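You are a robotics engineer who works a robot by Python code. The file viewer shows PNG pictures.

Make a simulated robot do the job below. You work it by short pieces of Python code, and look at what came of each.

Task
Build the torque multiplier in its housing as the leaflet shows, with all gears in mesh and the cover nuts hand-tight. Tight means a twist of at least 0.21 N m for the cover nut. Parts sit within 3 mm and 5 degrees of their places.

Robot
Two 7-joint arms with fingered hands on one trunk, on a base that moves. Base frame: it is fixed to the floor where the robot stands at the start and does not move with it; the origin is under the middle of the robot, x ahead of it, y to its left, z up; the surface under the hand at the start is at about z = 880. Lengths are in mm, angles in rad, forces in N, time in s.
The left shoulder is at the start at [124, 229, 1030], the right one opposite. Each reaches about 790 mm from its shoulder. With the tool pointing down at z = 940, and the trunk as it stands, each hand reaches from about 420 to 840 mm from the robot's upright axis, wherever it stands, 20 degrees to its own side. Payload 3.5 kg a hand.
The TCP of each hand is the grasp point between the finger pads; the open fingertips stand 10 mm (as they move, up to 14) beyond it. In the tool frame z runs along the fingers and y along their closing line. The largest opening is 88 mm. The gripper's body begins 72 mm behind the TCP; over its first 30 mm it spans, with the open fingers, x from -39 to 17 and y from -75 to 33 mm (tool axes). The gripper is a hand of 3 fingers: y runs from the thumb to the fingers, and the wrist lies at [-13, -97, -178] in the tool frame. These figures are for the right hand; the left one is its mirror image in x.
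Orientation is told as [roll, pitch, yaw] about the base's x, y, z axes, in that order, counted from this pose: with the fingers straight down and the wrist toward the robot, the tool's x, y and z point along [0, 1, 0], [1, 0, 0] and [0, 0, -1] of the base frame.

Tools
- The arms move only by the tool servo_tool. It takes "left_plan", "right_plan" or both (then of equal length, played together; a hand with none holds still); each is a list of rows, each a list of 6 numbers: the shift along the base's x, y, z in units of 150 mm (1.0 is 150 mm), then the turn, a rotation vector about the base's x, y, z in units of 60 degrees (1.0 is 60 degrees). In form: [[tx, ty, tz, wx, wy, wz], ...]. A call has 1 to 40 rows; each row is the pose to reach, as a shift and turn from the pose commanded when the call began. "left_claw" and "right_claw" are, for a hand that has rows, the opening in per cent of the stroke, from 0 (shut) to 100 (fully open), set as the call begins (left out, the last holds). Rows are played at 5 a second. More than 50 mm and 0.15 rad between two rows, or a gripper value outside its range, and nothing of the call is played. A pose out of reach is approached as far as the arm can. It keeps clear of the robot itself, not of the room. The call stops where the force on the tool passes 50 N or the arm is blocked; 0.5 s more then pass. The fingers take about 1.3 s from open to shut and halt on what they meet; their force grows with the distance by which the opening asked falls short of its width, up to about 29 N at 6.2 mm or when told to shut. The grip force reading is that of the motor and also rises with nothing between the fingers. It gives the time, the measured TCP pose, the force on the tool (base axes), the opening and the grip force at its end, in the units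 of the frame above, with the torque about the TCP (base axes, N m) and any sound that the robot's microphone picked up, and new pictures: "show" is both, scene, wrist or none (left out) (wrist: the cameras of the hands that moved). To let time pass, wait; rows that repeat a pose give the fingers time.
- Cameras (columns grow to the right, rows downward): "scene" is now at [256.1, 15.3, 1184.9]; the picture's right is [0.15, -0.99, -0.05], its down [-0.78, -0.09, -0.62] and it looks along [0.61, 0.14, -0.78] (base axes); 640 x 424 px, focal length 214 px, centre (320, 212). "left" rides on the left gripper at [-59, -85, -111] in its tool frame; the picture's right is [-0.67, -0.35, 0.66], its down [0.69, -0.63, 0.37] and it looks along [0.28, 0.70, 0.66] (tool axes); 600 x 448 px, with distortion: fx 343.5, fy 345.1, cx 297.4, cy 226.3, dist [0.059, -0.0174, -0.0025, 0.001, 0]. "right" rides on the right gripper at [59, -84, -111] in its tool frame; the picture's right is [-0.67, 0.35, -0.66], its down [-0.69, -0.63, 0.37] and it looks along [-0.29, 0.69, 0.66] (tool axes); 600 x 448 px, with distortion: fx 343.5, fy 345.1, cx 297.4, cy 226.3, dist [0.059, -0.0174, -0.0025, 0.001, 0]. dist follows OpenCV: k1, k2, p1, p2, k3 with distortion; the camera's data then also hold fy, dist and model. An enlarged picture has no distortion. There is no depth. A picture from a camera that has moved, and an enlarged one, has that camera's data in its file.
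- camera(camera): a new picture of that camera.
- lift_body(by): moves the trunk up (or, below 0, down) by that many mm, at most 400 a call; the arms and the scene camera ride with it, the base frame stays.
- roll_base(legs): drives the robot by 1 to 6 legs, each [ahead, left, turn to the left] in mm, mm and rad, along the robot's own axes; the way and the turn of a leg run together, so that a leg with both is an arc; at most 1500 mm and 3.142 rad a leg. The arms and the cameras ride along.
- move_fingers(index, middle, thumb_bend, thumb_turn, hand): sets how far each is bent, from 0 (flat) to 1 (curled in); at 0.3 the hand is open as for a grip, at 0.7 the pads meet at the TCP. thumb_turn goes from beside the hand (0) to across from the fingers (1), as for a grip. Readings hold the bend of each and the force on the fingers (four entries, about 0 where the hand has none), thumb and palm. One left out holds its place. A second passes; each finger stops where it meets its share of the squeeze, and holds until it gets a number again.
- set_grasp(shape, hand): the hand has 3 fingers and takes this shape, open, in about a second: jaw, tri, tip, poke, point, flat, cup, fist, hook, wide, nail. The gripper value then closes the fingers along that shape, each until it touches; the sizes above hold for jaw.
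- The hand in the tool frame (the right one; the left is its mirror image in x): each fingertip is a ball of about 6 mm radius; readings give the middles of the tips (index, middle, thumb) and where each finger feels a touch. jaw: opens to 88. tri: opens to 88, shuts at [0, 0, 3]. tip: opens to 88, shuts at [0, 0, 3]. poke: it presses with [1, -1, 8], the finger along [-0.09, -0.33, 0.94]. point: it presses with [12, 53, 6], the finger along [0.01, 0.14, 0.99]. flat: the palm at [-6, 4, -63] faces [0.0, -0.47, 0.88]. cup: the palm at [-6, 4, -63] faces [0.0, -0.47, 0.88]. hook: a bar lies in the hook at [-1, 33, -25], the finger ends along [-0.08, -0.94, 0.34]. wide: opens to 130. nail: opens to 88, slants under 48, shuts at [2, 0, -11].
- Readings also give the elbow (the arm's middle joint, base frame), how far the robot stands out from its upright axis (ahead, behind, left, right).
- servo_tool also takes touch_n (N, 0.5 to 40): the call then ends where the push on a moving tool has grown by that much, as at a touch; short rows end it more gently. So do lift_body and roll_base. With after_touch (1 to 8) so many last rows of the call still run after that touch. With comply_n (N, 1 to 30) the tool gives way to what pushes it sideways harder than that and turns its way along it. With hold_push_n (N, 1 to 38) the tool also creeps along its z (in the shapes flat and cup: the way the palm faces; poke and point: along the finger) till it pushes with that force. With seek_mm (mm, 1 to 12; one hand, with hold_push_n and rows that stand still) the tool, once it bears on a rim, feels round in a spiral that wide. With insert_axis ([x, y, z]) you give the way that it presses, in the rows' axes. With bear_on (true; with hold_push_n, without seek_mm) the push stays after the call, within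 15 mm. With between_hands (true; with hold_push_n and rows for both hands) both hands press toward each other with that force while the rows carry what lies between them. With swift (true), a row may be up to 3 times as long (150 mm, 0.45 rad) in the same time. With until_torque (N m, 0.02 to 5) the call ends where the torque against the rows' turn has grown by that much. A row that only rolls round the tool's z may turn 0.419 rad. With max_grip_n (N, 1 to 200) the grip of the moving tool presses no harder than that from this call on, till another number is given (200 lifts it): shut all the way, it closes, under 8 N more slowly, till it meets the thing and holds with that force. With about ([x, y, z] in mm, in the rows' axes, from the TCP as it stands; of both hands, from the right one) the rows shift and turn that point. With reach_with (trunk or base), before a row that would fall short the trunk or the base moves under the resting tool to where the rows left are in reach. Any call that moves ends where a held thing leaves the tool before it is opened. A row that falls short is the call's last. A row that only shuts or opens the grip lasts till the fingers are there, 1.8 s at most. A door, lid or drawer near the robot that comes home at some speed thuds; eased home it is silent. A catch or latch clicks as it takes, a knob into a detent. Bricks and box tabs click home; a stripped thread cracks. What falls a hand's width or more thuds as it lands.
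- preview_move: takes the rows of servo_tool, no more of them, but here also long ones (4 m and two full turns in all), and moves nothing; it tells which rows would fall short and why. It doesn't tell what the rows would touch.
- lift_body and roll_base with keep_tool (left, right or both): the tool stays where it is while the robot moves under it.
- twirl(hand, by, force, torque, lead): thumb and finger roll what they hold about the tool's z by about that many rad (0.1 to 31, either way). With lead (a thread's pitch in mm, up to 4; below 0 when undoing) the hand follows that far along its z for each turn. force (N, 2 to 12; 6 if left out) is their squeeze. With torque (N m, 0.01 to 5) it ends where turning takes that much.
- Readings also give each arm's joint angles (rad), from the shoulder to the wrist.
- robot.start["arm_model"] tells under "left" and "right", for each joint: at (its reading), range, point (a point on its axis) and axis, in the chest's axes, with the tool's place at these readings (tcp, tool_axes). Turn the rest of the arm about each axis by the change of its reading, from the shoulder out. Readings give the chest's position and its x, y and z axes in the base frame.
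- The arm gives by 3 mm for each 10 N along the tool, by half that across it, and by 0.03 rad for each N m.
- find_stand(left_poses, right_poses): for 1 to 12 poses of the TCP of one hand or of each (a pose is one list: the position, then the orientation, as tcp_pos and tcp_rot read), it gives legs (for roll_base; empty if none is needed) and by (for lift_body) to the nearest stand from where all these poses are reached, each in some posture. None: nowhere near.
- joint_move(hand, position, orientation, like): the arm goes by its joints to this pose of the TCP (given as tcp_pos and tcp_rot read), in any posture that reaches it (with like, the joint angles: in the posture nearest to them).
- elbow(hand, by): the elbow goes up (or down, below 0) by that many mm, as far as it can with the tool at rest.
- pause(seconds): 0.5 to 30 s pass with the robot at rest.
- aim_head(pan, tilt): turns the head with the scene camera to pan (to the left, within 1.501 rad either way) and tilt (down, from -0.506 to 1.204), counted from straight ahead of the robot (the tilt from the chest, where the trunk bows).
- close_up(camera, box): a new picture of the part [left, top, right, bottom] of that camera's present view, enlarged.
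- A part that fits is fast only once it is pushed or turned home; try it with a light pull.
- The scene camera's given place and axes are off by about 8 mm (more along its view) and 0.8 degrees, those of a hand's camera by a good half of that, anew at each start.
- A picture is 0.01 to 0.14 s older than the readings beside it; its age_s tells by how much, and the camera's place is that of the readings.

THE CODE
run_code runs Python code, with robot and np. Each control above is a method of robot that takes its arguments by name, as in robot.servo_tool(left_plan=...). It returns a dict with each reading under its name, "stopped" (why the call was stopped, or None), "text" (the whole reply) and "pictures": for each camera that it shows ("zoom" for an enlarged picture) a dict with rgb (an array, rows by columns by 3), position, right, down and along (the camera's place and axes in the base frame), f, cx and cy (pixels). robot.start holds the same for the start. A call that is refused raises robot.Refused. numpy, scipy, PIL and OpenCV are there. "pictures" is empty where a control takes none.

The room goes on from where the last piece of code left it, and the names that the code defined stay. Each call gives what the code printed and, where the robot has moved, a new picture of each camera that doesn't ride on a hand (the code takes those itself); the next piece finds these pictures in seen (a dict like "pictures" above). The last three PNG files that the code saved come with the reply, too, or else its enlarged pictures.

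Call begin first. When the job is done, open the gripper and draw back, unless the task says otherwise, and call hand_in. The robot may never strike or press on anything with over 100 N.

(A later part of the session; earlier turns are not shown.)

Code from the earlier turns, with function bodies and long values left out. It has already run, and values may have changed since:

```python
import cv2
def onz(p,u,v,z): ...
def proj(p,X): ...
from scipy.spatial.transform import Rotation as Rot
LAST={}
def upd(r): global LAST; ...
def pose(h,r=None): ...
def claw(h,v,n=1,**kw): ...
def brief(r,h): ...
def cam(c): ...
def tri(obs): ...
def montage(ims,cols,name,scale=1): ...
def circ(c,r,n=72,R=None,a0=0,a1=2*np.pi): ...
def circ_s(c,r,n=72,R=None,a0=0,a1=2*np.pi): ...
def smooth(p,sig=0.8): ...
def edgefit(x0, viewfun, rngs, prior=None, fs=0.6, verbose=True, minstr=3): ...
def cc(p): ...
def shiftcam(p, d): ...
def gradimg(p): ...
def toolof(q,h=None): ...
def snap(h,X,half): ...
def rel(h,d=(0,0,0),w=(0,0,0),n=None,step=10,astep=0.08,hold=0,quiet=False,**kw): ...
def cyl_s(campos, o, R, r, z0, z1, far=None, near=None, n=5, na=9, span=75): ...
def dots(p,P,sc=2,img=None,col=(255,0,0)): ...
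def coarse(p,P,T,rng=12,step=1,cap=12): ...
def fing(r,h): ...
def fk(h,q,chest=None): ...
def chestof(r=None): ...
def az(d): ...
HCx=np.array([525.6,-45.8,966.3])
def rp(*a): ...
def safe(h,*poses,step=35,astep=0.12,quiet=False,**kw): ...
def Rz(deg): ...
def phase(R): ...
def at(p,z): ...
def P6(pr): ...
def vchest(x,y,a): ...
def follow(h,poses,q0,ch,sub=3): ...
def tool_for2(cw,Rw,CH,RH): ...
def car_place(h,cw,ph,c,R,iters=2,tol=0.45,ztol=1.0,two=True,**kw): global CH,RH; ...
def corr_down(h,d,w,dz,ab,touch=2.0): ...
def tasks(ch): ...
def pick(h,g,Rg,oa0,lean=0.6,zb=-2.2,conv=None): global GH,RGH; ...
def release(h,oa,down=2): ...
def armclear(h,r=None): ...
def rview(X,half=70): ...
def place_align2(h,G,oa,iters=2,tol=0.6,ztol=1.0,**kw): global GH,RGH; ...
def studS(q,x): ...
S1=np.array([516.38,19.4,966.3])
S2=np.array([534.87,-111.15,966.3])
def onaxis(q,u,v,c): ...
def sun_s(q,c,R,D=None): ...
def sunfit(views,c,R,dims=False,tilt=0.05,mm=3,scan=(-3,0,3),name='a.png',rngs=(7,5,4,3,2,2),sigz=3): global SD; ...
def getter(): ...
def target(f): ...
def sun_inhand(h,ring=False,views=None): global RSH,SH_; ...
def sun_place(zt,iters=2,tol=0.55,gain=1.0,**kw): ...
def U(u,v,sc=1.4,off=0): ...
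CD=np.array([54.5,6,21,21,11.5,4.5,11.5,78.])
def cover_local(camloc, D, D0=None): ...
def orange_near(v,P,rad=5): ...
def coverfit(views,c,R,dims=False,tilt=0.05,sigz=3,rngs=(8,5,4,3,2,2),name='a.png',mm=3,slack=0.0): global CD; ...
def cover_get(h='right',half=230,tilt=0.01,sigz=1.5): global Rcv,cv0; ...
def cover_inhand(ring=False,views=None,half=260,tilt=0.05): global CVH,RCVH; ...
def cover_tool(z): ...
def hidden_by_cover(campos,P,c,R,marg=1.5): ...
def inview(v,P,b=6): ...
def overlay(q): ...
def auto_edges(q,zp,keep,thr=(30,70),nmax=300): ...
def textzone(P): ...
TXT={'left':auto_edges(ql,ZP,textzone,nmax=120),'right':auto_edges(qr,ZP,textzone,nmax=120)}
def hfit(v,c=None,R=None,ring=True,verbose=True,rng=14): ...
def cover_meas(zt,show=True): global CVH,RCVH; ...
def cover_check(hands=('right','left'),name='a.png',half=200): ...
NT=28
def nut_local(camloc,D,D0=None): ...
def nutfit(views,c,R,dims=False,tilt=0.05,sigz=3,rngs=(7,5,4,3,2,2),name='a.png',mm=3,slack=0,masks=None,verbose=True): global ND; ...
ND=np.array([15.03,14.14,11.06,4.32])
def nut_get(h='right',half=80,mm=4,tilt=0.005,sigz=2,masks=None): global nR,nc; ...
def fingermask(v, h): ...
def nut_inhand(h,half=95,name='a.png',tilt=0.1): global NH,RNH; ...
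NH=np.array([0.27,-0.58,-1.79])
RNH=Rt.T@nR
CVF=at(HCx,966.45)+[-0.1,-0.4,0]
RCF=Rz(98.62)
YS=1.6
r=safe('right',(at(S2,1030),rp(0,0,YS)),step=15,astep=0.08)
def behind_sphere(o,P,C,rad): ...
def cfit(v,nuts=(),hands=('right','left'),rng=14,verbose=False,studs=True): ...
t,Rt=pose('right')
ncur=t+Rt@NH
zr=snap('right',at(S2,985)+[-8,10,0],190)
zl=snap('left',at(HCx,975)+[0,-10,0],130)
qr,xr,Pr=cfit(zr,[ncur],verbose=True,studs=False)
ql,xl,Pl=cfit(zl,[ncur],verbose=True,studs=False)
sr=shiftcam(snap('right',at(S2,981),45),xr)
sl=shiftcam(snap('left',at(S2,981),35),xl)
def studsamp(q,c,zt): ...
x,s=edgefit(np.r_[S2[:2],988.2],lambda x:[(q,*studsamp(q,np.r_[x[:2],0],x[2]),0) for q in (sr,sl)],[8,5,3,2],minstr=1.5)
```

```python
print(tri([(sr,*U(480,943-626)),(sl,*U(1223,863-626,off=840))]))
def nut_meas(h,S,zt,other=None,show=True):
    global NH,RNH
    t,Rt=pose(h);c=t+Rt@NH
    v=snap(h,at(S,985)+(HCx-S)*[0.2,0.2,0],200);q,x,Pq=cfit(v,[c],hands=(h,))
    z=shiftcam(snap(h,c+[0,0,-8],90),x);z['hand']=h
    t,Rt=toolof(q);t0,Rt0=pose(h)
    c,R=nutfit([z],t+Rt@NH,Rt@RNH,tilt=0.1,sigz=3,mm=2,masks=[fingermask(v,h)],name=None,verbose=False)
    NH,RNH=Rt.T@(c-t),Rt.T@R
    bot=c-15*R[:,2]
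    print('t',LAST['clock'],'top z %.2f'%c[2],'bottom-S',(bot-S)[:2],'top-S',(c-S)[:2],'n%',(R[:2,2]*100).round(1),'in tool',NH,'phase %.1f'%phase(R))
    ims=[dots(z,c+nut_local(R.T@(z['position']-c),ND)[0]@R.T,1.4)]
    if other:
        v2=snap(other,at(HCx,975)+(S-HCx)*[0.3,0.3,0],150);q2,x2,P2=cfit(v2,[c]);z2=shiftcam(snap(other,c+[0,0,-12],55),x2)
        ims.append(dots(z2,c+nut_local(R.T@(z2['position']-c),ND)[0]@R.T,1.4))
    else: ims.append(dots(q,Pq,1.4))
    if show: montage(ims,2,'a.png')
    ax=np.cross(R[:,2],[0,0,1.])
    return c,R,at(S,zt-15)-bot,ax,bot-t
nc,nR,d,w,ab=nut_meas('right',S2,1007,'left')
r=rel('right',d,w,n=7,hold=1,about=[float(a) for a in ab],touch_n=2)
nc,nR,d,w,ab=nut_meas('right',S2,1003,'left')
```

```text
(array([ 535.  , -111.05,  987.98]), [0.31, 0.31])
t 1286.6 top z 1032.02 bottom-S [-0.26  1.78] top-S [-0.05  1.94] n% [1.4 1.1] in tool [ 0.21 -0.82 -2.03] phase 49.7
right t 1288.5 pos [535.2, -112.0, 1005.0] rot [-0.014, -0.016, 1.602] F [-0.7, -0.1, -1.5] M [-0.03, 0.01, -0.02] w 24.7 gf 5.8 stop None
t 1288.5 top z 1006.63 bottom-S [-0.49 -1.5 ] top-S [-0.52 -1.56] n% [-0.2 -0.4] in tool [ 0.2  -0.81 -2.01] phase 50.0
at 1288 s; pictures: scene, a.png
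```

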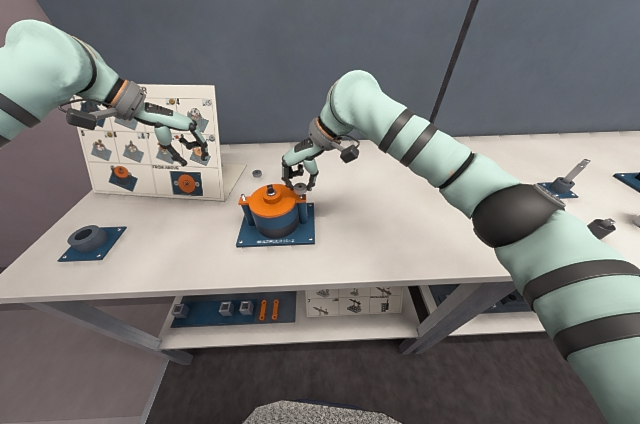

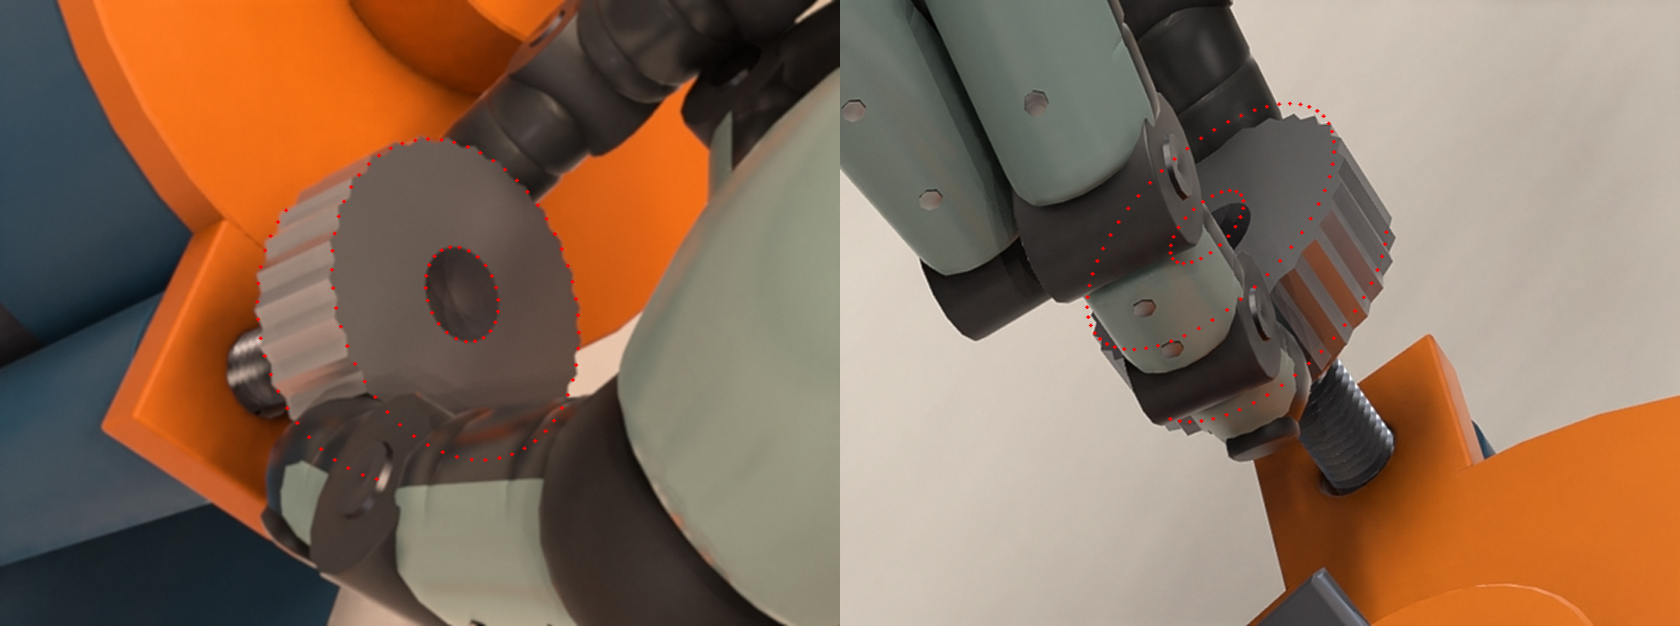

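```python
def fingermask(v,h):
    t,Rt=pose(h);tips=[np.array(a) for a in LAST[h+'_fingertips']];o=v['position']
    caps=[(tips[2]+[0,0,2],tips[2]+[0,-14,-32],7.5),(tips[2]+[0,-16,-40],tips[2]+[0,-24,-70],13),(tips[0]+[0,1,2],tips[0]+[0,20,-24],8.5),(tips[0]+[0,20,-24],tips[0]+[0,24,-60],10)]
    def f(P):
        ok=inview(v,P)
        for a,b,rad in caps:
            for s in np.linspace(0,1,10): ok&=~behind_sphere(o,P,t+Rt@(a+(b-a)*s),rad)
        return ok
    return f
def nut_meas(h,S,zt,other=None,show=True):
    global NH,RNH
    t,Rt=pose(h);c=t+Rt@NH
    v=snap(h,at(S,985)+(HCx-S)*[0.2,0.2,0],200);q,x,Pq=cfit(v,[c],hands=(h,))
    z=shiftcam(snap(h,c+[0,0,-8],90),x);z['hand']=h
    t,Rt=toolof(q)
    c,R=nutfit([z],t+Rt@NH,Rt@RNH,tilt=0.1,sigz=3,mm=2,masks=[fingermask(v,h)],name=None,verbose=False)
    NH,RNH=Rt.T@(c-t),Rt.T@R;c1=c.copy()
    ims=[dots(z,c+nut_local(R.T@(z['position']-c),ND)[0]@R.T,1.4)]
    if other:
        v2=snap(other,at(HCx,975)+(S-HCx)*[0.3,0.3,0],150);q2,x2,P2=cfit(v2,[c]);z2=shiftcam(snap(other,c+[0,0,-12],55),x2)
        P,T=nut_local(R.T@(z2['position']-c),ND);P=P@R.T;T=T@R.T;m=fingermask(v2,h)(c+P);P,T=P[m],T[m];gradimg(z2)
        dd,sc=coarse(z2,c+P,T,rng=16,step=1,cap=8)
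        dd,s=edgefit(dd,lambda x:[(z2,c+x+P,T,0)],[3,2,2],lambda x:[(x@z2['along'])/0.05],verbose=False,minstr=1.5)
        ims.append(dots(z2,c+dd+P,1.4))
        c,res=tri([(z,*proj(z,c)[0]),(z2,*proj(z2,c+dd)[0])]);print(' second view moves it by',c-c1,'miss',res,'n',len(P),'score %.1f'%sc)
    else: ims.append(dots(q,Pq,1.4))
    bot=c-15*R[:,2]
    print('t',LAST['clock'],'top z %.2f'%c[2],'bottom-S',(bot-S)[:2],'top-S',(c-S)[:2],'n%',(R[:2,2]*100).round(1),'in tool',NH,'phase %.1f'%phase(R))
    if show: montage(ims,2,'a.png')
    return c,R,at(S,zt-15)-bot,np.cross(R[:,2],[0,0,1.]),bot-t
nc,nR,d,w,ab=nut_meas('right',S2,1003,'left')
```

```text
second view moves it by [ 0.23  0.75 -1.05] miss [0.29, 0.29] n 58 score 6.1
t 1288.5 top z 1005.58 bottom-S [-0.27 -0.76] top-S [-0.3  -0.82] n% [-0.2 -0.4] in tool [ 0.19 -0.81 -2.01] phase 50.0
at 1288 s; pictures: a.png
```

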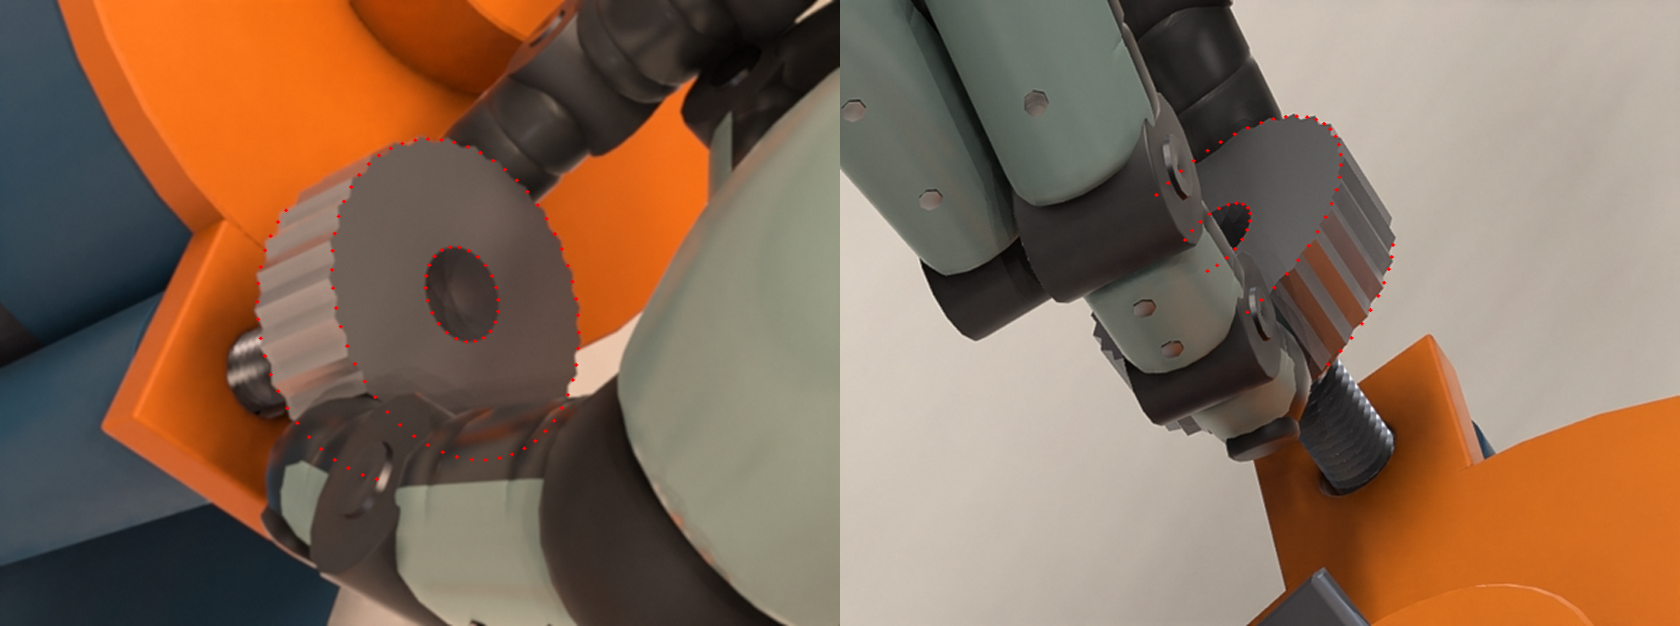

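```python
r=corr_down('right',d*[0.8,0.8,0],w*0.5,8,ab,touch=2.0)
nc,nR,d,w,ab=nut_meas('right',S2,1000,'left')
```

```text
right t 1291.4 pos [535.4, -111.8, 997.6] rot [-0.014, -0.016, 1.602] F [0.3, 0.9, -1.6] M [0.02, 0.0, -0.05] w 24.5 gf 6.3 stop None
  tips [[-0.1, 17.4, 4.5], [-6.7, -2.5, -48.5], [-0.8, -19.5, 2.6]] ff [5.8, 0.1, 0.0, 0.0, 4.9, 0.0] touch [[0.3, 15.2, 4.0], None, [0.0, -14.8, 2.3]]
 second view moves it by [ 0.34  0.89 -1.21] miss [0.27, 0.27] n 57 score 6.1
t 1291.4 top z 998.11 bottom-S [ 0.15 -0.4 ] top-S [ 0.37 -0.47] n% [ 1.4 -0.4] in tool [ 0.22 -0.64 -1.97] phase 49.8
at 1291 s; pictures: scene, a.png
```

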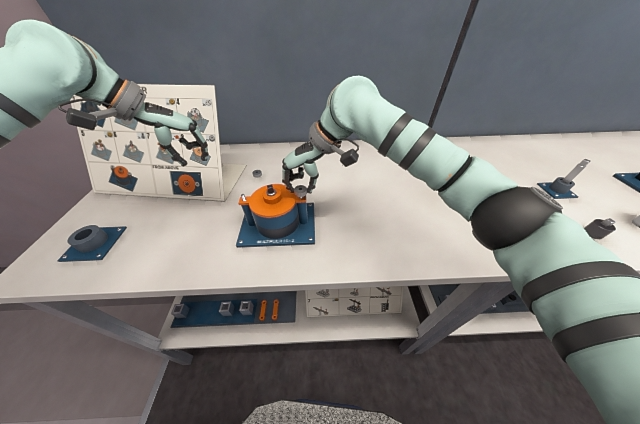

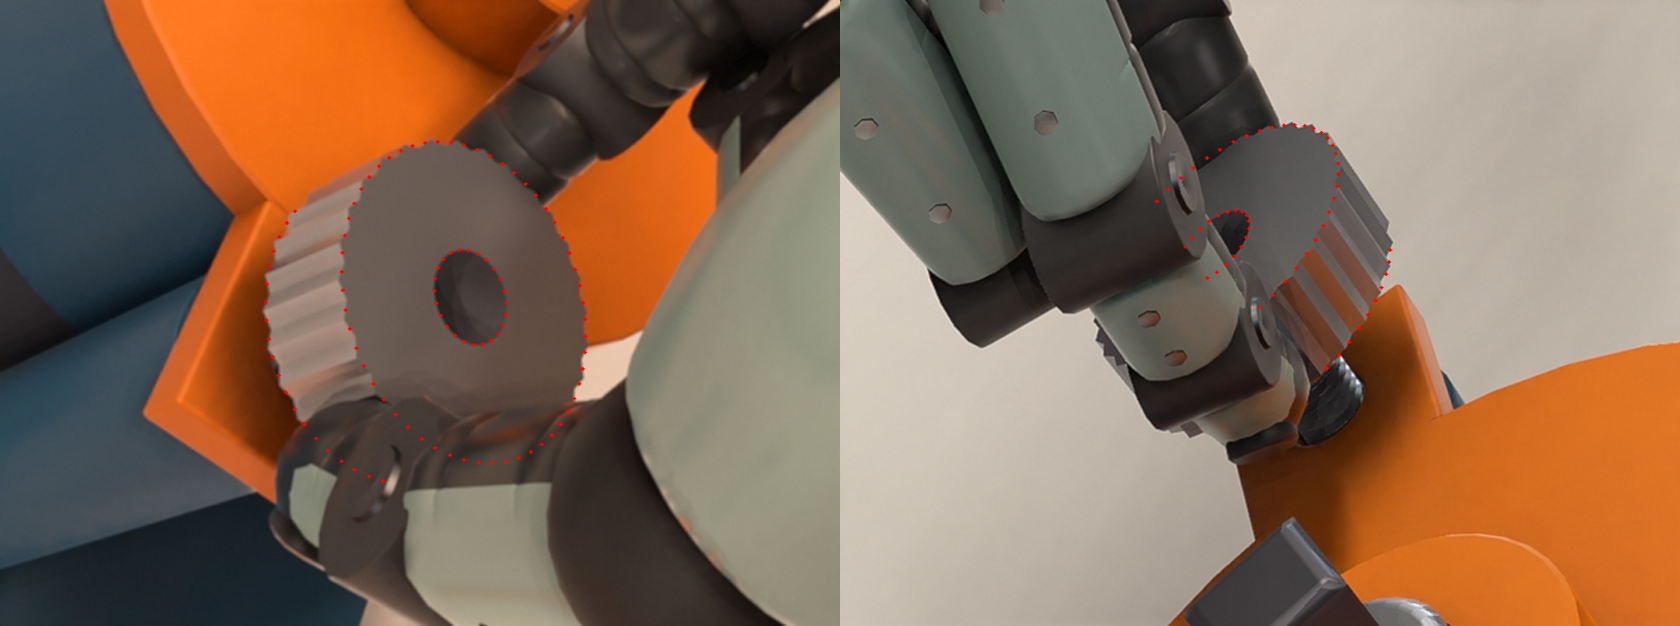

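```python
r=corr_down('right',d*[0.5,0.5,0],w*0.5,8,ab,touch=2.0)
nc,nR,d,w,ab=nut_meas('right',S2,1000,'left')
r=upd(robot.pause(seconds=1));brief(r,'right')
```

```text
right t 1293.4 pos [534.7, -111.8, 991.9] rot [-0.019, -0.007, 1.604] F [0.6, 0.9, -0.4] M [-0.01, 0.0, 0.0] w 24.5 gf 6.3 stop stopped in row 7 (right hand): the force on the tool changed by as much as was asked; the commanded pose now lies on the row's line, as far along as the tool got
  tips [[0.1, 19.2, 4.0], [-6.7, -2.5, -48.5], [-0.8, -19.5, 2.6]] ff [5.6, 0.1, 0.1, 0.0, 5.1, 0.0] touch [[0.8, 14.8, 4.0], None, [0.6, -14.7, 1.9]]
 second view moves it by [ 0.3   0.79 -1.09] miss [0.25, 0.25] n 54 score 6.4
t 1293.4 top z 993.87 bottom-S [0.07 0.21] top-S [0.12 0.27] n% [0.3 0.4] in tool [ 0.12 -0.4  -2.02] phase 48.6
right t 1294.4 pos [534.7, -111.8, 991.9] rot [-0.019, -0.007, 1.604] F [0.9, 1.1, -0.7] M [0.01, 0.01, -0.01] w 24.5 gf 5.4 stop None
at 1294 s; pictures: scene, a.png
```

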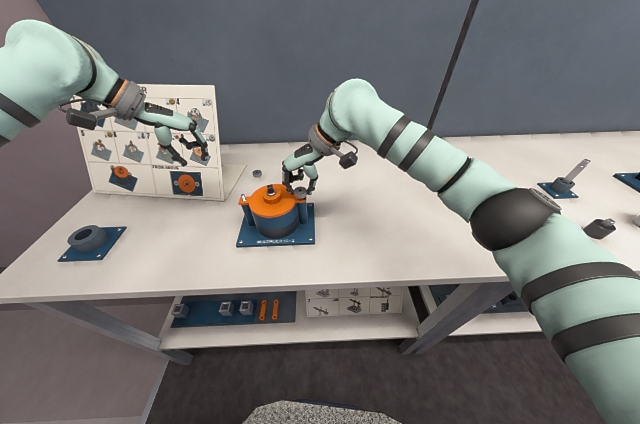

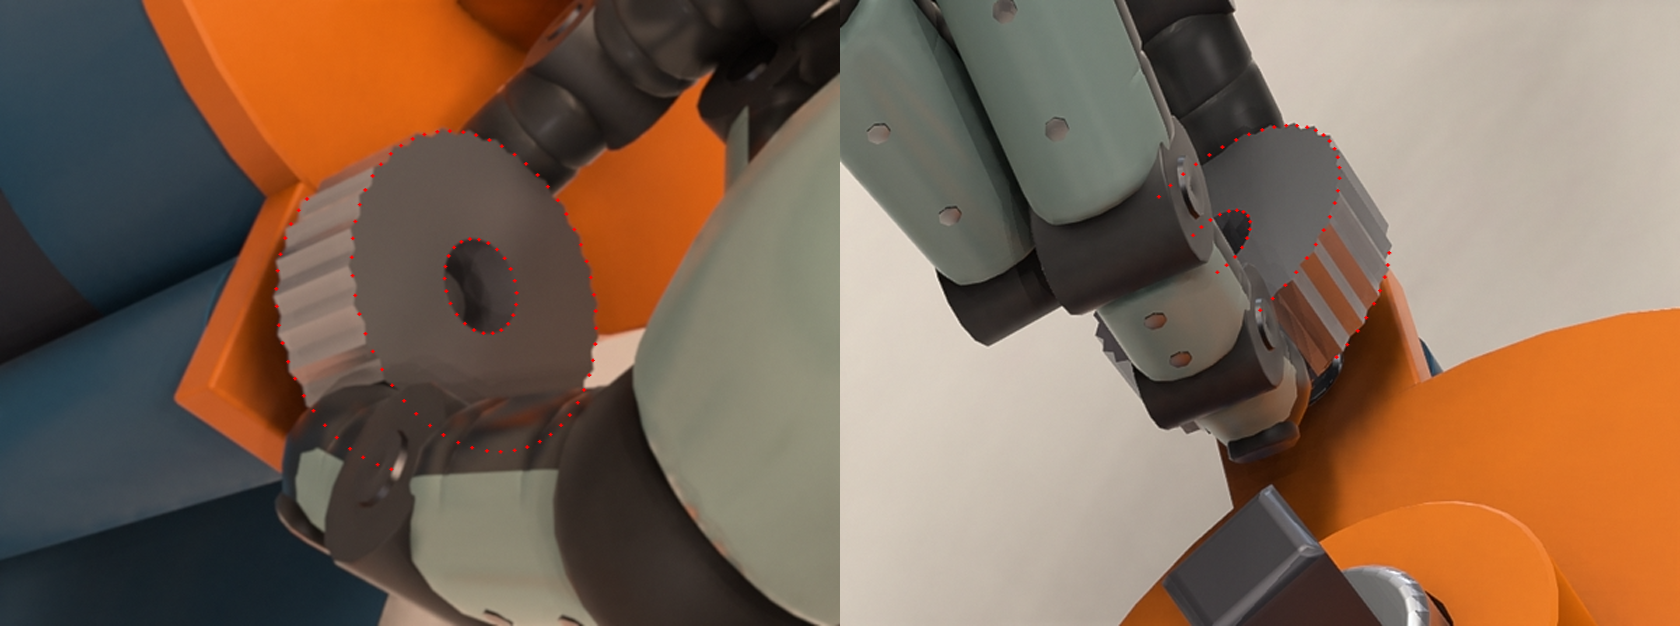

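```python
r=upd(robot.twirl(hand='right',by=6.3,lead=1.25,torque=0.15,force=6))
print(r['text'])
def nut_on(h,S,zt,other=None,half=90):
    # nut that sits on stud S: its axis is known, so one view gives its height
    c=at(S,zt);out=[];ims=[]
    for hh in [h]+([other] if other else []):
        v=snap(hh,at(HCx,978)+(S-HCx)*[0.6,0.6,0],200 if hh==h else 150);q,x,Pq=cfit(v,[c])
        z=shiftcam(snap(hh,c+[0,0,-6],half if hh==h else 55),x);gradimg(z);best=(-1,)
        fm=[fingermask(v,k) for k in ('left','right')];mask=lambda P:fm[0](P)&fm[1](P)
        for a in np.arange(0,360/NT,1.6):
            R=Rz(a);P,T=nut_local(R.T@(z['position']-c),ND);P=P@R.T;T=T@R.T;m=mask(c+P)
            dd,sc=coarse(z,c+P[m],T[m],rng=int(4*z['f']/((c-z['position'])@z['along'])),step=2,cap=6)
            if sc>best[0]: best=(sc,dd,a,P[m],T[m])
        sc,dd,a,P,T=best
        vf=lambda y:[(z,c+y[:3]+P@Rz(y[3]).T,T@Rz(y[3]).T,0)]
        y,s=edgefit(np.r_[dd,0],vf,[4,3,2,2],lambda y:[(y[:3]@z['along'])/0.3],verbose=False,minstr=1.2)
        uv=proj(z,c+y[:3])[0];X=onaxis(z,*uv,S)
        print(' ',hh,'top z %.2f'%X[2],'off axis',(X-S)[:2],'knurl phase %.1f'%((a+y[3])%(360/NT)),'score %.1f'%sc)
        out.append((z,uv,X[2]));ims.append(dots(z,vf(y)[0][1],1.4))
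    if other: print('  both',tri([(z,*uv) for z,uv,_ in out])[0]-at(S,0))
    montage(ims,2,'a.png');return out[0][2]
zn=nut_on('right',S2,992.8,'left')
```

```text
clock: 1314.9
left_tcp_pos: [533.9, 110.7, 1064.5]
left_tcp_rot: [0.0, -0.002, -0.997]
left_force: [0.7, 0.0, -1.2]
left_moment: [-0.01, 0.03, -0.02]
left_gripper_width: 27.1
left_gripper_force: 0.1
left_shape: tip
left_bend: [0.58, 0.93, 0.58, 1.0]
left_finger forces: [0.1, 0.0, 0.0, 0.0, 0.0, 0.0]
left_fingertips: [[0.2, 19.5, 3.7], [8.2, -2.4, -39.5], [0.5, -19.3, 3.3]]
left_joint angles: [1.426, 1.477, -0.862, 1.531, 2.505, -1.548, -0.112]
left_elbow: [225.5, 284.4, 1161.4]
right_tcp_pos: [534.6, -111.9, 991.5]
right_tcp_rot: [-0.019, -0.005, 1.604]
right_force: [0.4, 0.5, -0.3]
right_moment: [-0.03, 0.0, 0.02]
right_gripper_width: 32.0
right_gripper_force: 0.1
right_shape: tip
right_bend: [0.55, 0.96, 0.57, 1.0]
right_finger forces: [0.0, 0.0, 0.0, 0.0, 0.1, 0.1]
right_fingertips: [[5.0, 21.9, 3.5], [-7.2, -2.2, -42.4], [-5.3, -22.0, 3.7]]
right_joint angles: [1.618, 0.375, -0.852, 1.173, 2.072, -1.576, -0.089]
right_elbow: [381.8, -432.9, 1087.0]
trunk travel left (down, up): [-186.0, 269.0]
robot x, y, heading: [-10.4, -211.6, 0.0]
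stands out: [613.0, 255.0, 556.0, 306.0]
chest position: [21.5, -207.6, 1106.4]
chest axes: [[0.9809, 0.0038, -0.1943], [-0.0041, 1.0, -0.0015], [0.1943, 0.0023, 0.9809]]
head pan, tilt: [0.101, 0.602]
fingers rolled: 6.266
strokes: 10
  right top z 992.75 off axis [ 0.1  -0.07] knurl phase 0.4 score 5.5
  left top z 991.88 off axis [-0.09 -0.03] knurl phase 0.2 score 5.4
  both [  0.06   0.26 992.22]
at 1315 s; pictures: scene, a.png
```

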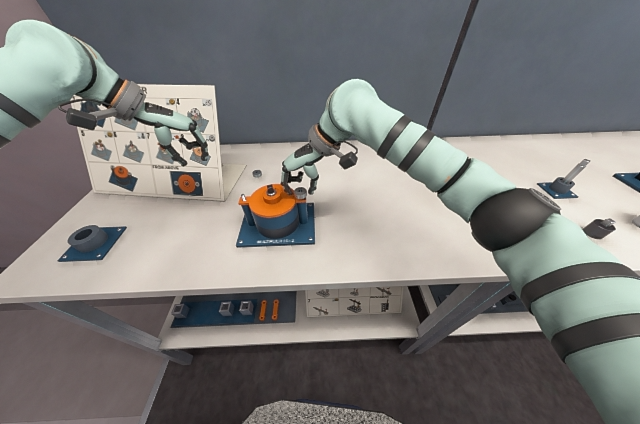

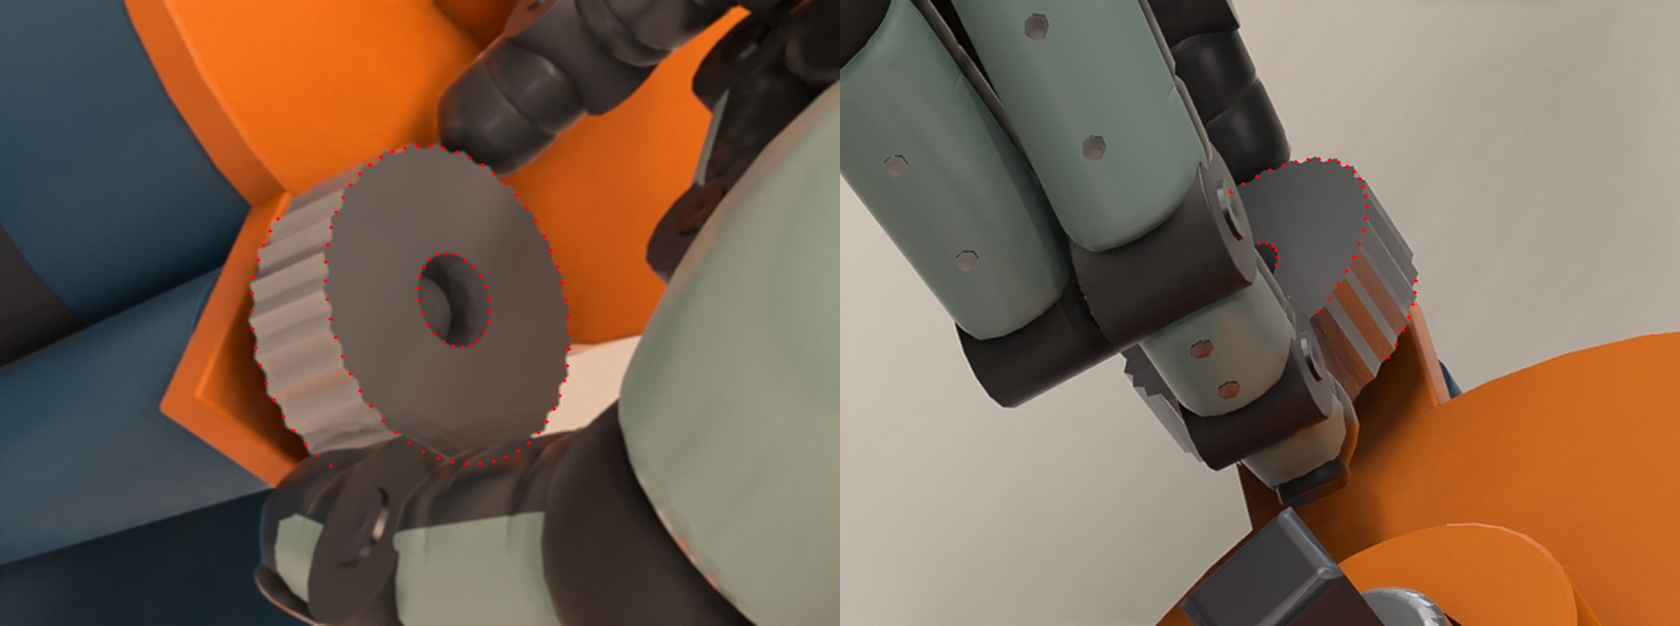

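```python
r=rel('right',[0,0,-1.0],n=1,hold=1)
def tw(h,**kw):
    r=upd(robot.twirl(hand=h,**kw));brief(r,h);fing(r,h)
    L=r['text'].split('\n');i=[k for k,l in enumerate(L) if l.startswith('head pan')][0];print(L[i+1:],r['stopped']);return r
r=tw('right',by=15,lead=1.25,torque=0.12,force=6)
zn=nut_on('right',S2,989.5,'left')
```

```text
right t 1315.4 pos [535.2, -111.2, 991.2] rot [-0.019, -0.005, 1.604] F [0.1, 0.1, 0.3] M [0.0, 0.0, 0.0] w 34.1 gf 0.1 stop None
right t 1376.2 pos [533.8, -108.2, 989.4] rot [-0.009, -0.012, 0.893] F [-0.5, 0.5, -0.2] M [0.0, -0.03, 0.0] w 32.8 gf 0.1 stop the twist at the wrist rose to the torque asked for
  tips [[0.0, 23.1, 3.9], [-8.5, -2.9, -39.8], [0.3, -24.1, 2.4]] ff [0.0, 0.0, 0.0, 0.1, 0.0, 0.1] touch None
['fingers rolled: 14.8', 'strokes: 23', 'stopped: the twist at the wrist rose to the torque asked for'] the twist at the wrist rose to the torque asked for
  right top z 988.54 off axis [-0.04  0.14] knurl phase 7.3 score 5.8
  left top z 988.32 off axis [-0.52 -0.19] knurl phase 7.0 score 5.7
  both [ -0.48   0.11 988.69]
at 1376 s; pictures: scene, a.png
```

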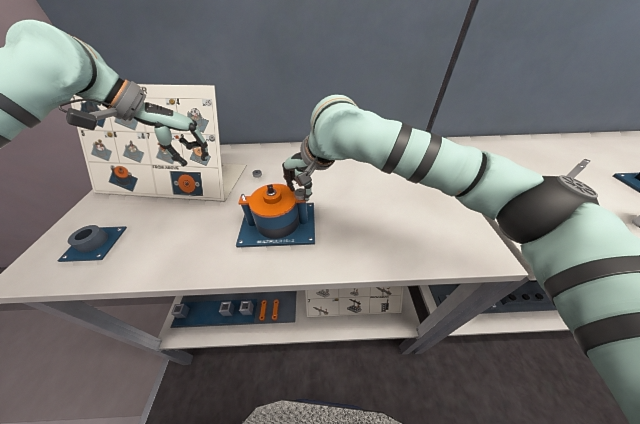

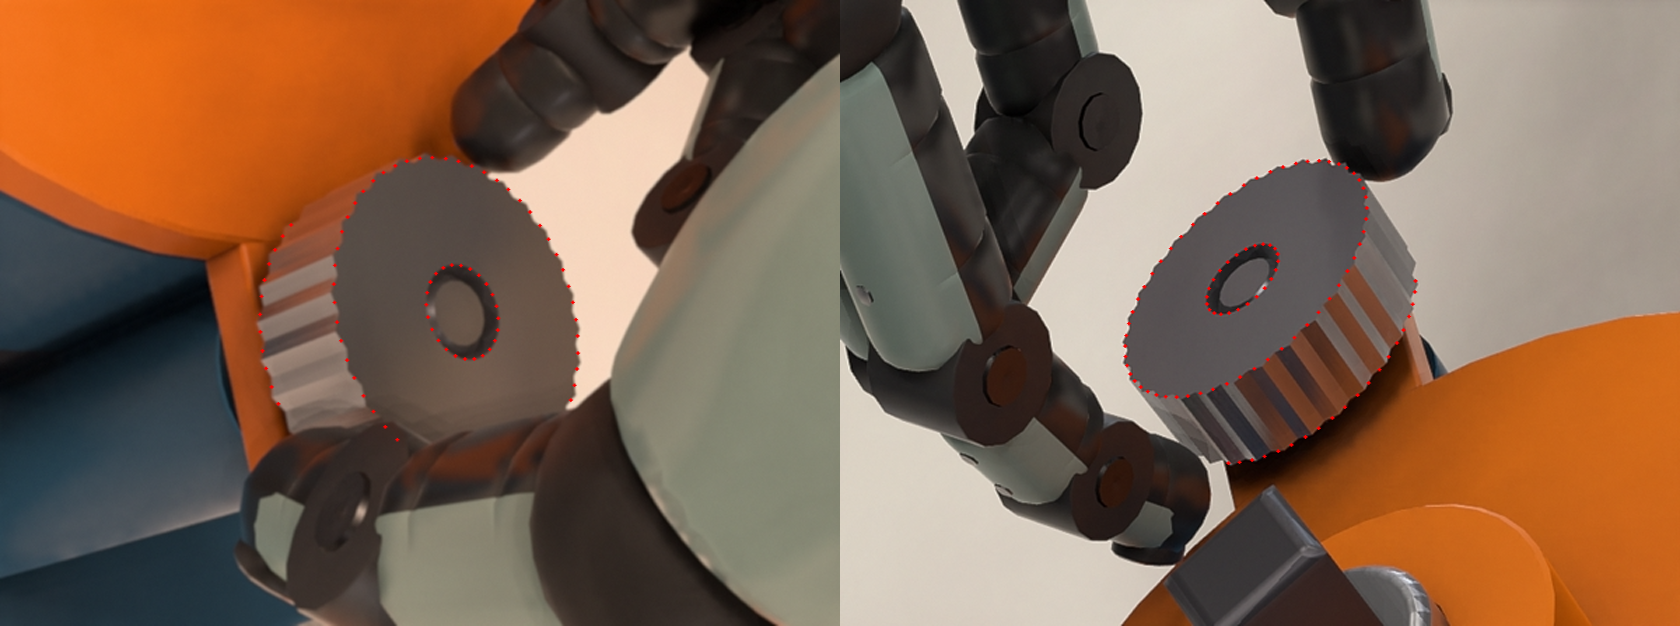

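```python
r=claw('right',52,n=2)
r=rel('right',[0,0,10],n=4,touch_n=3)
r=rel('right',[0,0,50],n=6)
r=safe('right',(np.array([620,-70,1050.]),rp(0,0,1.0)),step=20)
N2=np.array([725,75,895.])
pr=cc(dict(cam('right'),hand='right'));m1=snap('right',N2,45)
ps=cam('scene')
montage([cv2.resize(pr['rgb'],None,fx=1.5,fy=1.5),cv2.resize(m1['rgb'],None,fx=1.5,fy=1.5)],2,'a.png')
```

```text
right t 1378.5 pos [532.8, -108.3, 999.5] rot [-0.009, -0.012, 0.893] F [0.1, 0.6, 0.3] M [-0.02, -0.01, 0.02] w 44.8 gf 0.1 stop None
right t 1380.1 pos [535.1, -109.0, 1048.0] rot [-0.007, -0.012, 0.893] F [0.6, 0.5, 1.1] M [0.03, 0.01, -0.01] w 44.8 gf 0.1 stop None
right t 1381.7 pos [619.2, -67.8, 1053.1] rot [0.0, -0.003, 0.999] F [-0.7, -1.0, 0.0] M [0.0, -0.03, 0.02] w 45.2 gf 0.1 stop None
  q [1.92, 0.143, -0.878, 0.576, 1.833, -1.435, 0.216]
at 1382 s; pictures: scene, a.png
```

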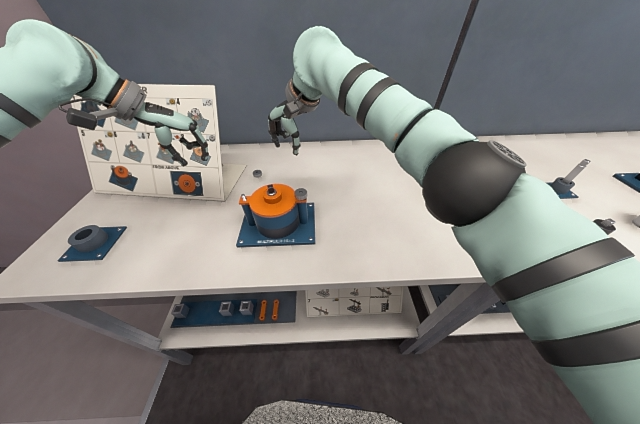

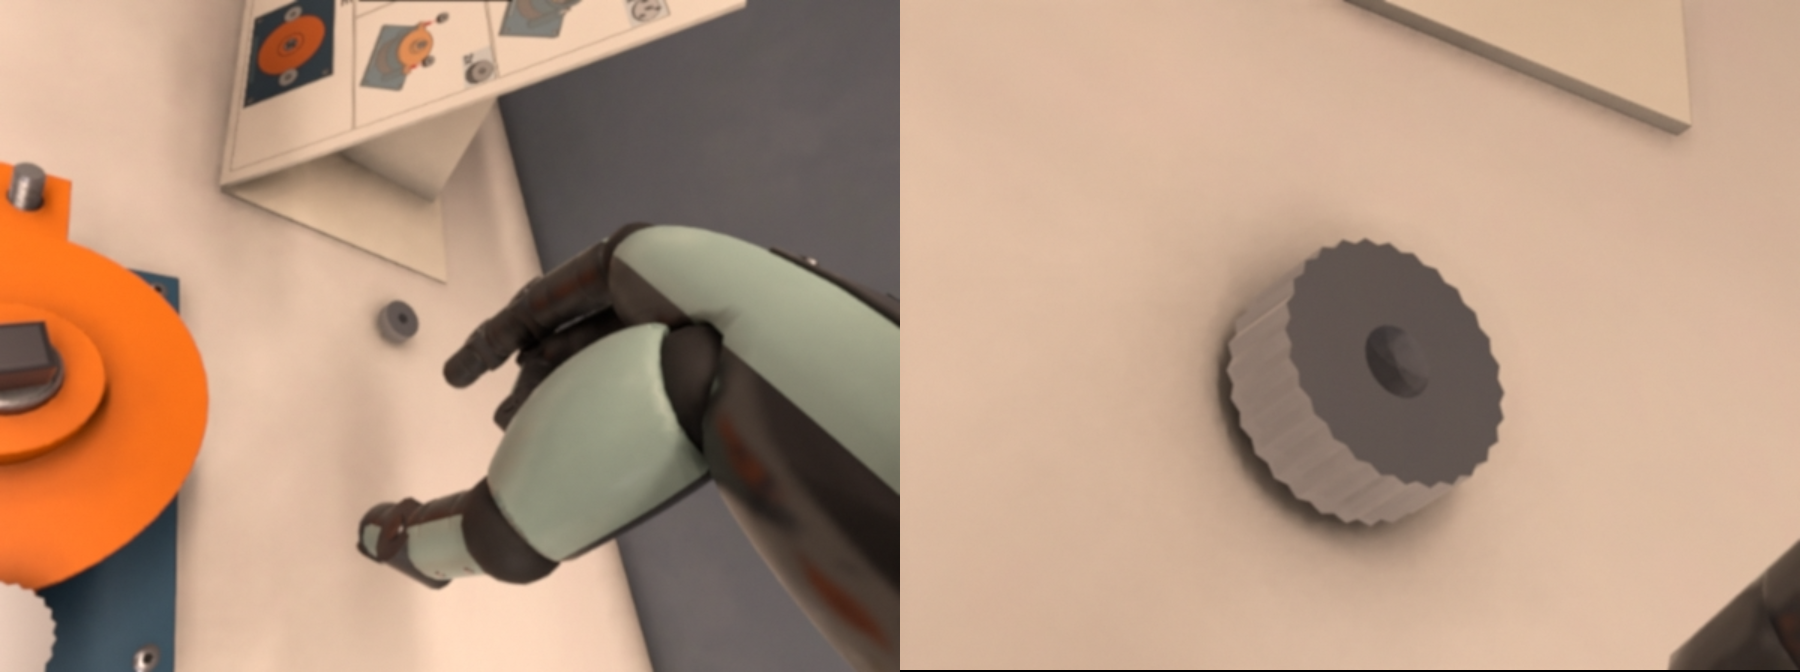

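```python
N2=onz(m1,*U(1397,361,1.5,900),896.5);print('nut2',N2)
LF0=onz(pr,*U(222,187,1.5),882);LF1=onz(pr,*U(446,281,1.5),883);print('foot',LF0,LF1)
print('prop foot',onz(pr,*U(433,200,1.5),883))
LT,e=tri([(pr,*U(744,5,1.5)),(ps,214.5,85)]);print('top corner',LT,e)
print('scene: foot',onz(ps,223,199,882),onz(ps,246.5,165,883),'nut',onz(ps,257.5,172,896))
LE=np.array([LF0+(LT-LF0)*s+az(98)*yy for s in np.linspace(0,1,30) for yy in (0,30,60,100,150,200,300)])
def clearance(h,q,ch):
    t,Rt,pts=fk(h,q,ch)[:3];sx=1 if h=='right' else -1
    fore=[pts[3]+(pts[5]-pts[3])*s for s in np.linspace(0,1,15)]
    palm=[pts[5]+(t+Rt@[0,-20,-85]-pts[5])*s for s in np.linspace(0,1,6)]
    camp=[t+Rt@[59*sx,-85,-111],t+Rt@[66*sx,-100,-125]]
    fin=[t+Rt@np.array(a) for a in ([0,30,0],[0,48,-25],[0,45,-60],[0,-40,-25])]
    Hs=np.array([at(HCx,1009),at(S1,988),at(S2,988)]+list(circ(at(HCx,972),55,12)))
    dm=lambda A,B:round(min(np.linalg.norm(B-a,axis=1).min() for a in A))
    return dict(fore=dm(fore,LE),palm=dm(palm,LE),cam=dm(camp,LE),fing=dm(fin,LE),housing=(dm(fore,Hs),dm(palm,Hs),dm(camp,Hs)),elbow=pts[3].round())
for h,base,yaws in (('left',(-10.4,-211.6,0),(0.0,0.3,0.6,0.9)),('left',(60,-300,0),(0.3,0.6,0.9)),('right',(60,-30,0),(0.5,0.8)),('right',(70,-100,0),(0.5,0.8))):
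    ch=vchest(*base)
    for y in yaws:
        seq=[(at(S1,1040),rp(0,0,y)),(at(N2,1000)+[-30,-30,0],rp(0,0,y)),(at(N2,894),rp(0,0,y))]
        ms,qs=follow(h,seq,LAST[h+'_joint angles'],ch,sub=4)
        print(h,base,y,ms,None if qs is None else clearance(h,qs[-1],ch))
```

```text
nut2 [730.37  72.72 896.5 ]
foot [599.49 134.97 882.  ] [789.31 133.75 883.  ]
prop foot [780.85 218.94 883.  ]
top corner [ 745.06  127.62 1146.65] [1.35, 1.35]
scene: foot [616.69 143.8  882.  ] [795.23 134.57 883.  ] nut [739.02  73.86 896.  ]
left (-10.4, -211.6, 0) 0.0 [0.47 1.08 0.8 ] {'fore': 77, 'palm': 53, 'cam': 120, 'fing': 87, 'housing': (122, 148, 78), 'elbow': array([ 353.,  148., 1070.])}
left (-10.4, -211.6, 0) 0.3 [0.47 1.08 0.82] {'fore': 96, 'palm': 69, 'cam': 140, 'fing': 96, 'housing': (111, 135, 91), 'elbow': array([ 359.,  138., 1082.])}
left (-10.4, -211.6, 0) 0.6 [0.52 1.01 0.73] {'fore': 115, 'palm': 83, 'cam': 157, 'fing': 107, 'housing': (106, 129, 115), 'elbow': array([ 369.,  111., 1101.])}
left (-10.4, -211.6, 0) 0.9 [0.41 0.69 0.46] {'fore': 131, 'palm': 93, 'cam': 169, 'fing': 107, 'housing': (106, 132, 147), 'elbow': array([ 381.,   52., 1118.])}
left (60, -300, 0) 0.3 [0.25 1.02 1.22] {'fore': 96, 'palm': 69, 'cam': 140, 'fing': 96, 'housing': (101, 135, 91), 'elbow': array([ 362.,  142., 1039.])}
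left (60, -300, 0) 0.6 [0.25 0.9  1.23] {'fore': 115, 'palm': 83, 'cam': 157, 'fing': 107, 'housing': (93, 129, 115), 'elbow': array([ 376.,  131., 1053.])}
left (60, -300, 0) 0.9 [0.3  0.68 0.67] {'fore': 131, 'palm': 93, 'cam': 169, 'fing': 107, 'housing': (129, 132, 147), 'elbow': array([ 405.,   92., 1170.])}
right (60, -30, 0) 0.5 [0.55 0.81 0.57] {'fore': 124, 'palm': 85, 'cam': 60, 'fing': 103, 'housing': (82, 129, 110), 'elbow': array([ 442., -181., 1088.])}
right (60, -30, 0) 0.8 [0.57 0.79 0.51] {'fore': 139, 'palm': 92, 'cam': 86, 'fing': 111, 'housing': (88, 137, 89), 'elbow': array([ 440., -175., 1086.])}
right (70, -100, 0) 0.5 None None
right (70, -100, 0) 0.8 None None
at 1382 s; pictures: none, as the robot has not moved
```

```python
r=safe('right',(np.array([559,-203.5,1055.]),rp(0,0,1.35)),step=25)
YN=0.65;Rg=rp(0,0,YN)
path=[(np.array([545,50,1075.]),rp(0,0,-0.1)),(np.array([640,20,1060.]),Rg),(np.array([708,52,955.]),Rg)]
ms,qs=follow('left',[pose('left')]+path,LAST['left_joint angles'],chestof(),sub=5);print(ms)
for q in qs: print(clearance('left',q,chestof()))
r=claw('left',52,n=2)
r=safe('left',*path[:2],step=22,astep=0.1);print(clearance('left',np.array(LAST['left_joint angles']),chestof()))
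```

```text
right t 1383.6 pos [558.5, -206.2, 1051.6] rot [-0.002, 0.003, 1.355] F [0.5, -1.5, 0.2] M [0.02, 0.01, 0.02] w 45.2 gf 0.0 stop None
  q [1.613, 0.614, -0.757, 1.319, 2.119, -1.696, 0.173]
[0.47 0.67 0.72 0.95]
{'fore': 258, 'palm': 196, 'cam': 279, 'fing': 140, 'housing': (310, 196, 243), 'elbow': array([ 250.,  277., 1108.])}
{'fore': 315, 'palm': 214, 'cam': 303, 'fing': 140, 'housing': (277, 175, 196), 'elbow': array([ 266.,  263., 1141.])}
{'fore': 262, 'palm': 161, 'cam': 245, 'fing': 86, 'housing': (220, 176, 185), 'elbow': array([ 349.,  156., 1161.])}
{'fore': 161, 'palm': 91, 'cam': 178, 'fing': 81, 'housing': (139, 145, 134), 'elbow': array([ 365.,  126., 1108.])}
left t 1388.7 pos [638.9, 20.5, 1059.8] rot [0.002, 0.0, 0.651] F [0.0, -0.9, 0.0] M [0.02, 0.01, 0.01] w 44.7 gf 0.2 stop None
  q [1.897, 0.981, -1.36, 1.381, 1.82, -1.939, 2.058]
{'fore': 267, 'palm': 164, 'cam': 248, 'fing': 87, 'housing': (233, 178, 187), 'elbow': array([ 336.,  159., 1205.])}
at 1389 s; pictures: scene
```

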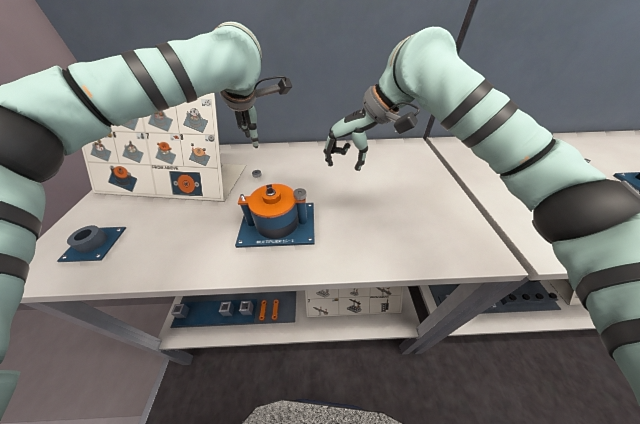

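```python
r=safe('left',path[2],step=12,touch_n=4);print(clearance('left',np.array(LAST['left_joint angles']),chestof()))
nc=N2.copy();nR=np.eye(3)
_,t,Rt=nut_get('left',half=75,mm=6)
NHt=np.array([-0.2,-0.4,-2.0])
r=rel('left',at(nc,920)-Rg@NHt*[1,1,0]-t,Rot.from_matrix(Rg@Rt.T).as_rotvec(),n=6,hold=1,touch_n=3);fing(r,'left')
print(clearance('left',np.array(LAST['left_joint angles']),chestof()))
_,t,Rt=nut_get('left',half=85)
```

```text
left t 1394.3 pos [709.3, 51.2, 953.7] rot [0.002, 0.0, 0.65] F [-0.1, 0.2, 0.2] M [-0.02, 0.03, -0.02] w 44.7 gf 0.1 stop None
  q [1.695, 0.803, -1.344, 1.009, 1.525, -1.599, 1.761]
{'fore': 164, 'palm': 91, 'cam': 179, 'fing': 79, 'housing': (152, 146, 135), 'elbow': array([ 363.,  129., 1138.])}
n 97 median px 0.08 inl 1.00
nut [728.68  73.45 896.49] n% [-0.1 -0. ] in tool [ 6.12 29.52 57.27]
left t 1397.4 pos [730.0, 73.2, 921.6] rot [0.002, -0.001, 0.65] F [0.5, 0.0, 0.0] M [0.0, 0.0, 0.01] w 44.7 gf 0.1 stop None
  tips [[0.3, 28.6, 3.0], [8.2, -2.4, -39.5], [0.1, -28.9, 4.1]] ff [0.0, 0.0, 0.0, 0.0, 0.0, 0.0] touch None
{'fore': 126, 'palm': 77, 'cam': 155, 'fing': 97, 'housing': (128, 146, 131), 'elbow': array([ 368.,  115., 1117.])}
n 92 median px 0.09 inl 0.98
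nut [727.31  74.29 897.21] n% [ 0.  -0.1] in tool [ 0.39 -0.82 24.85]
at 1397 s; pictures: scene, a.png
```

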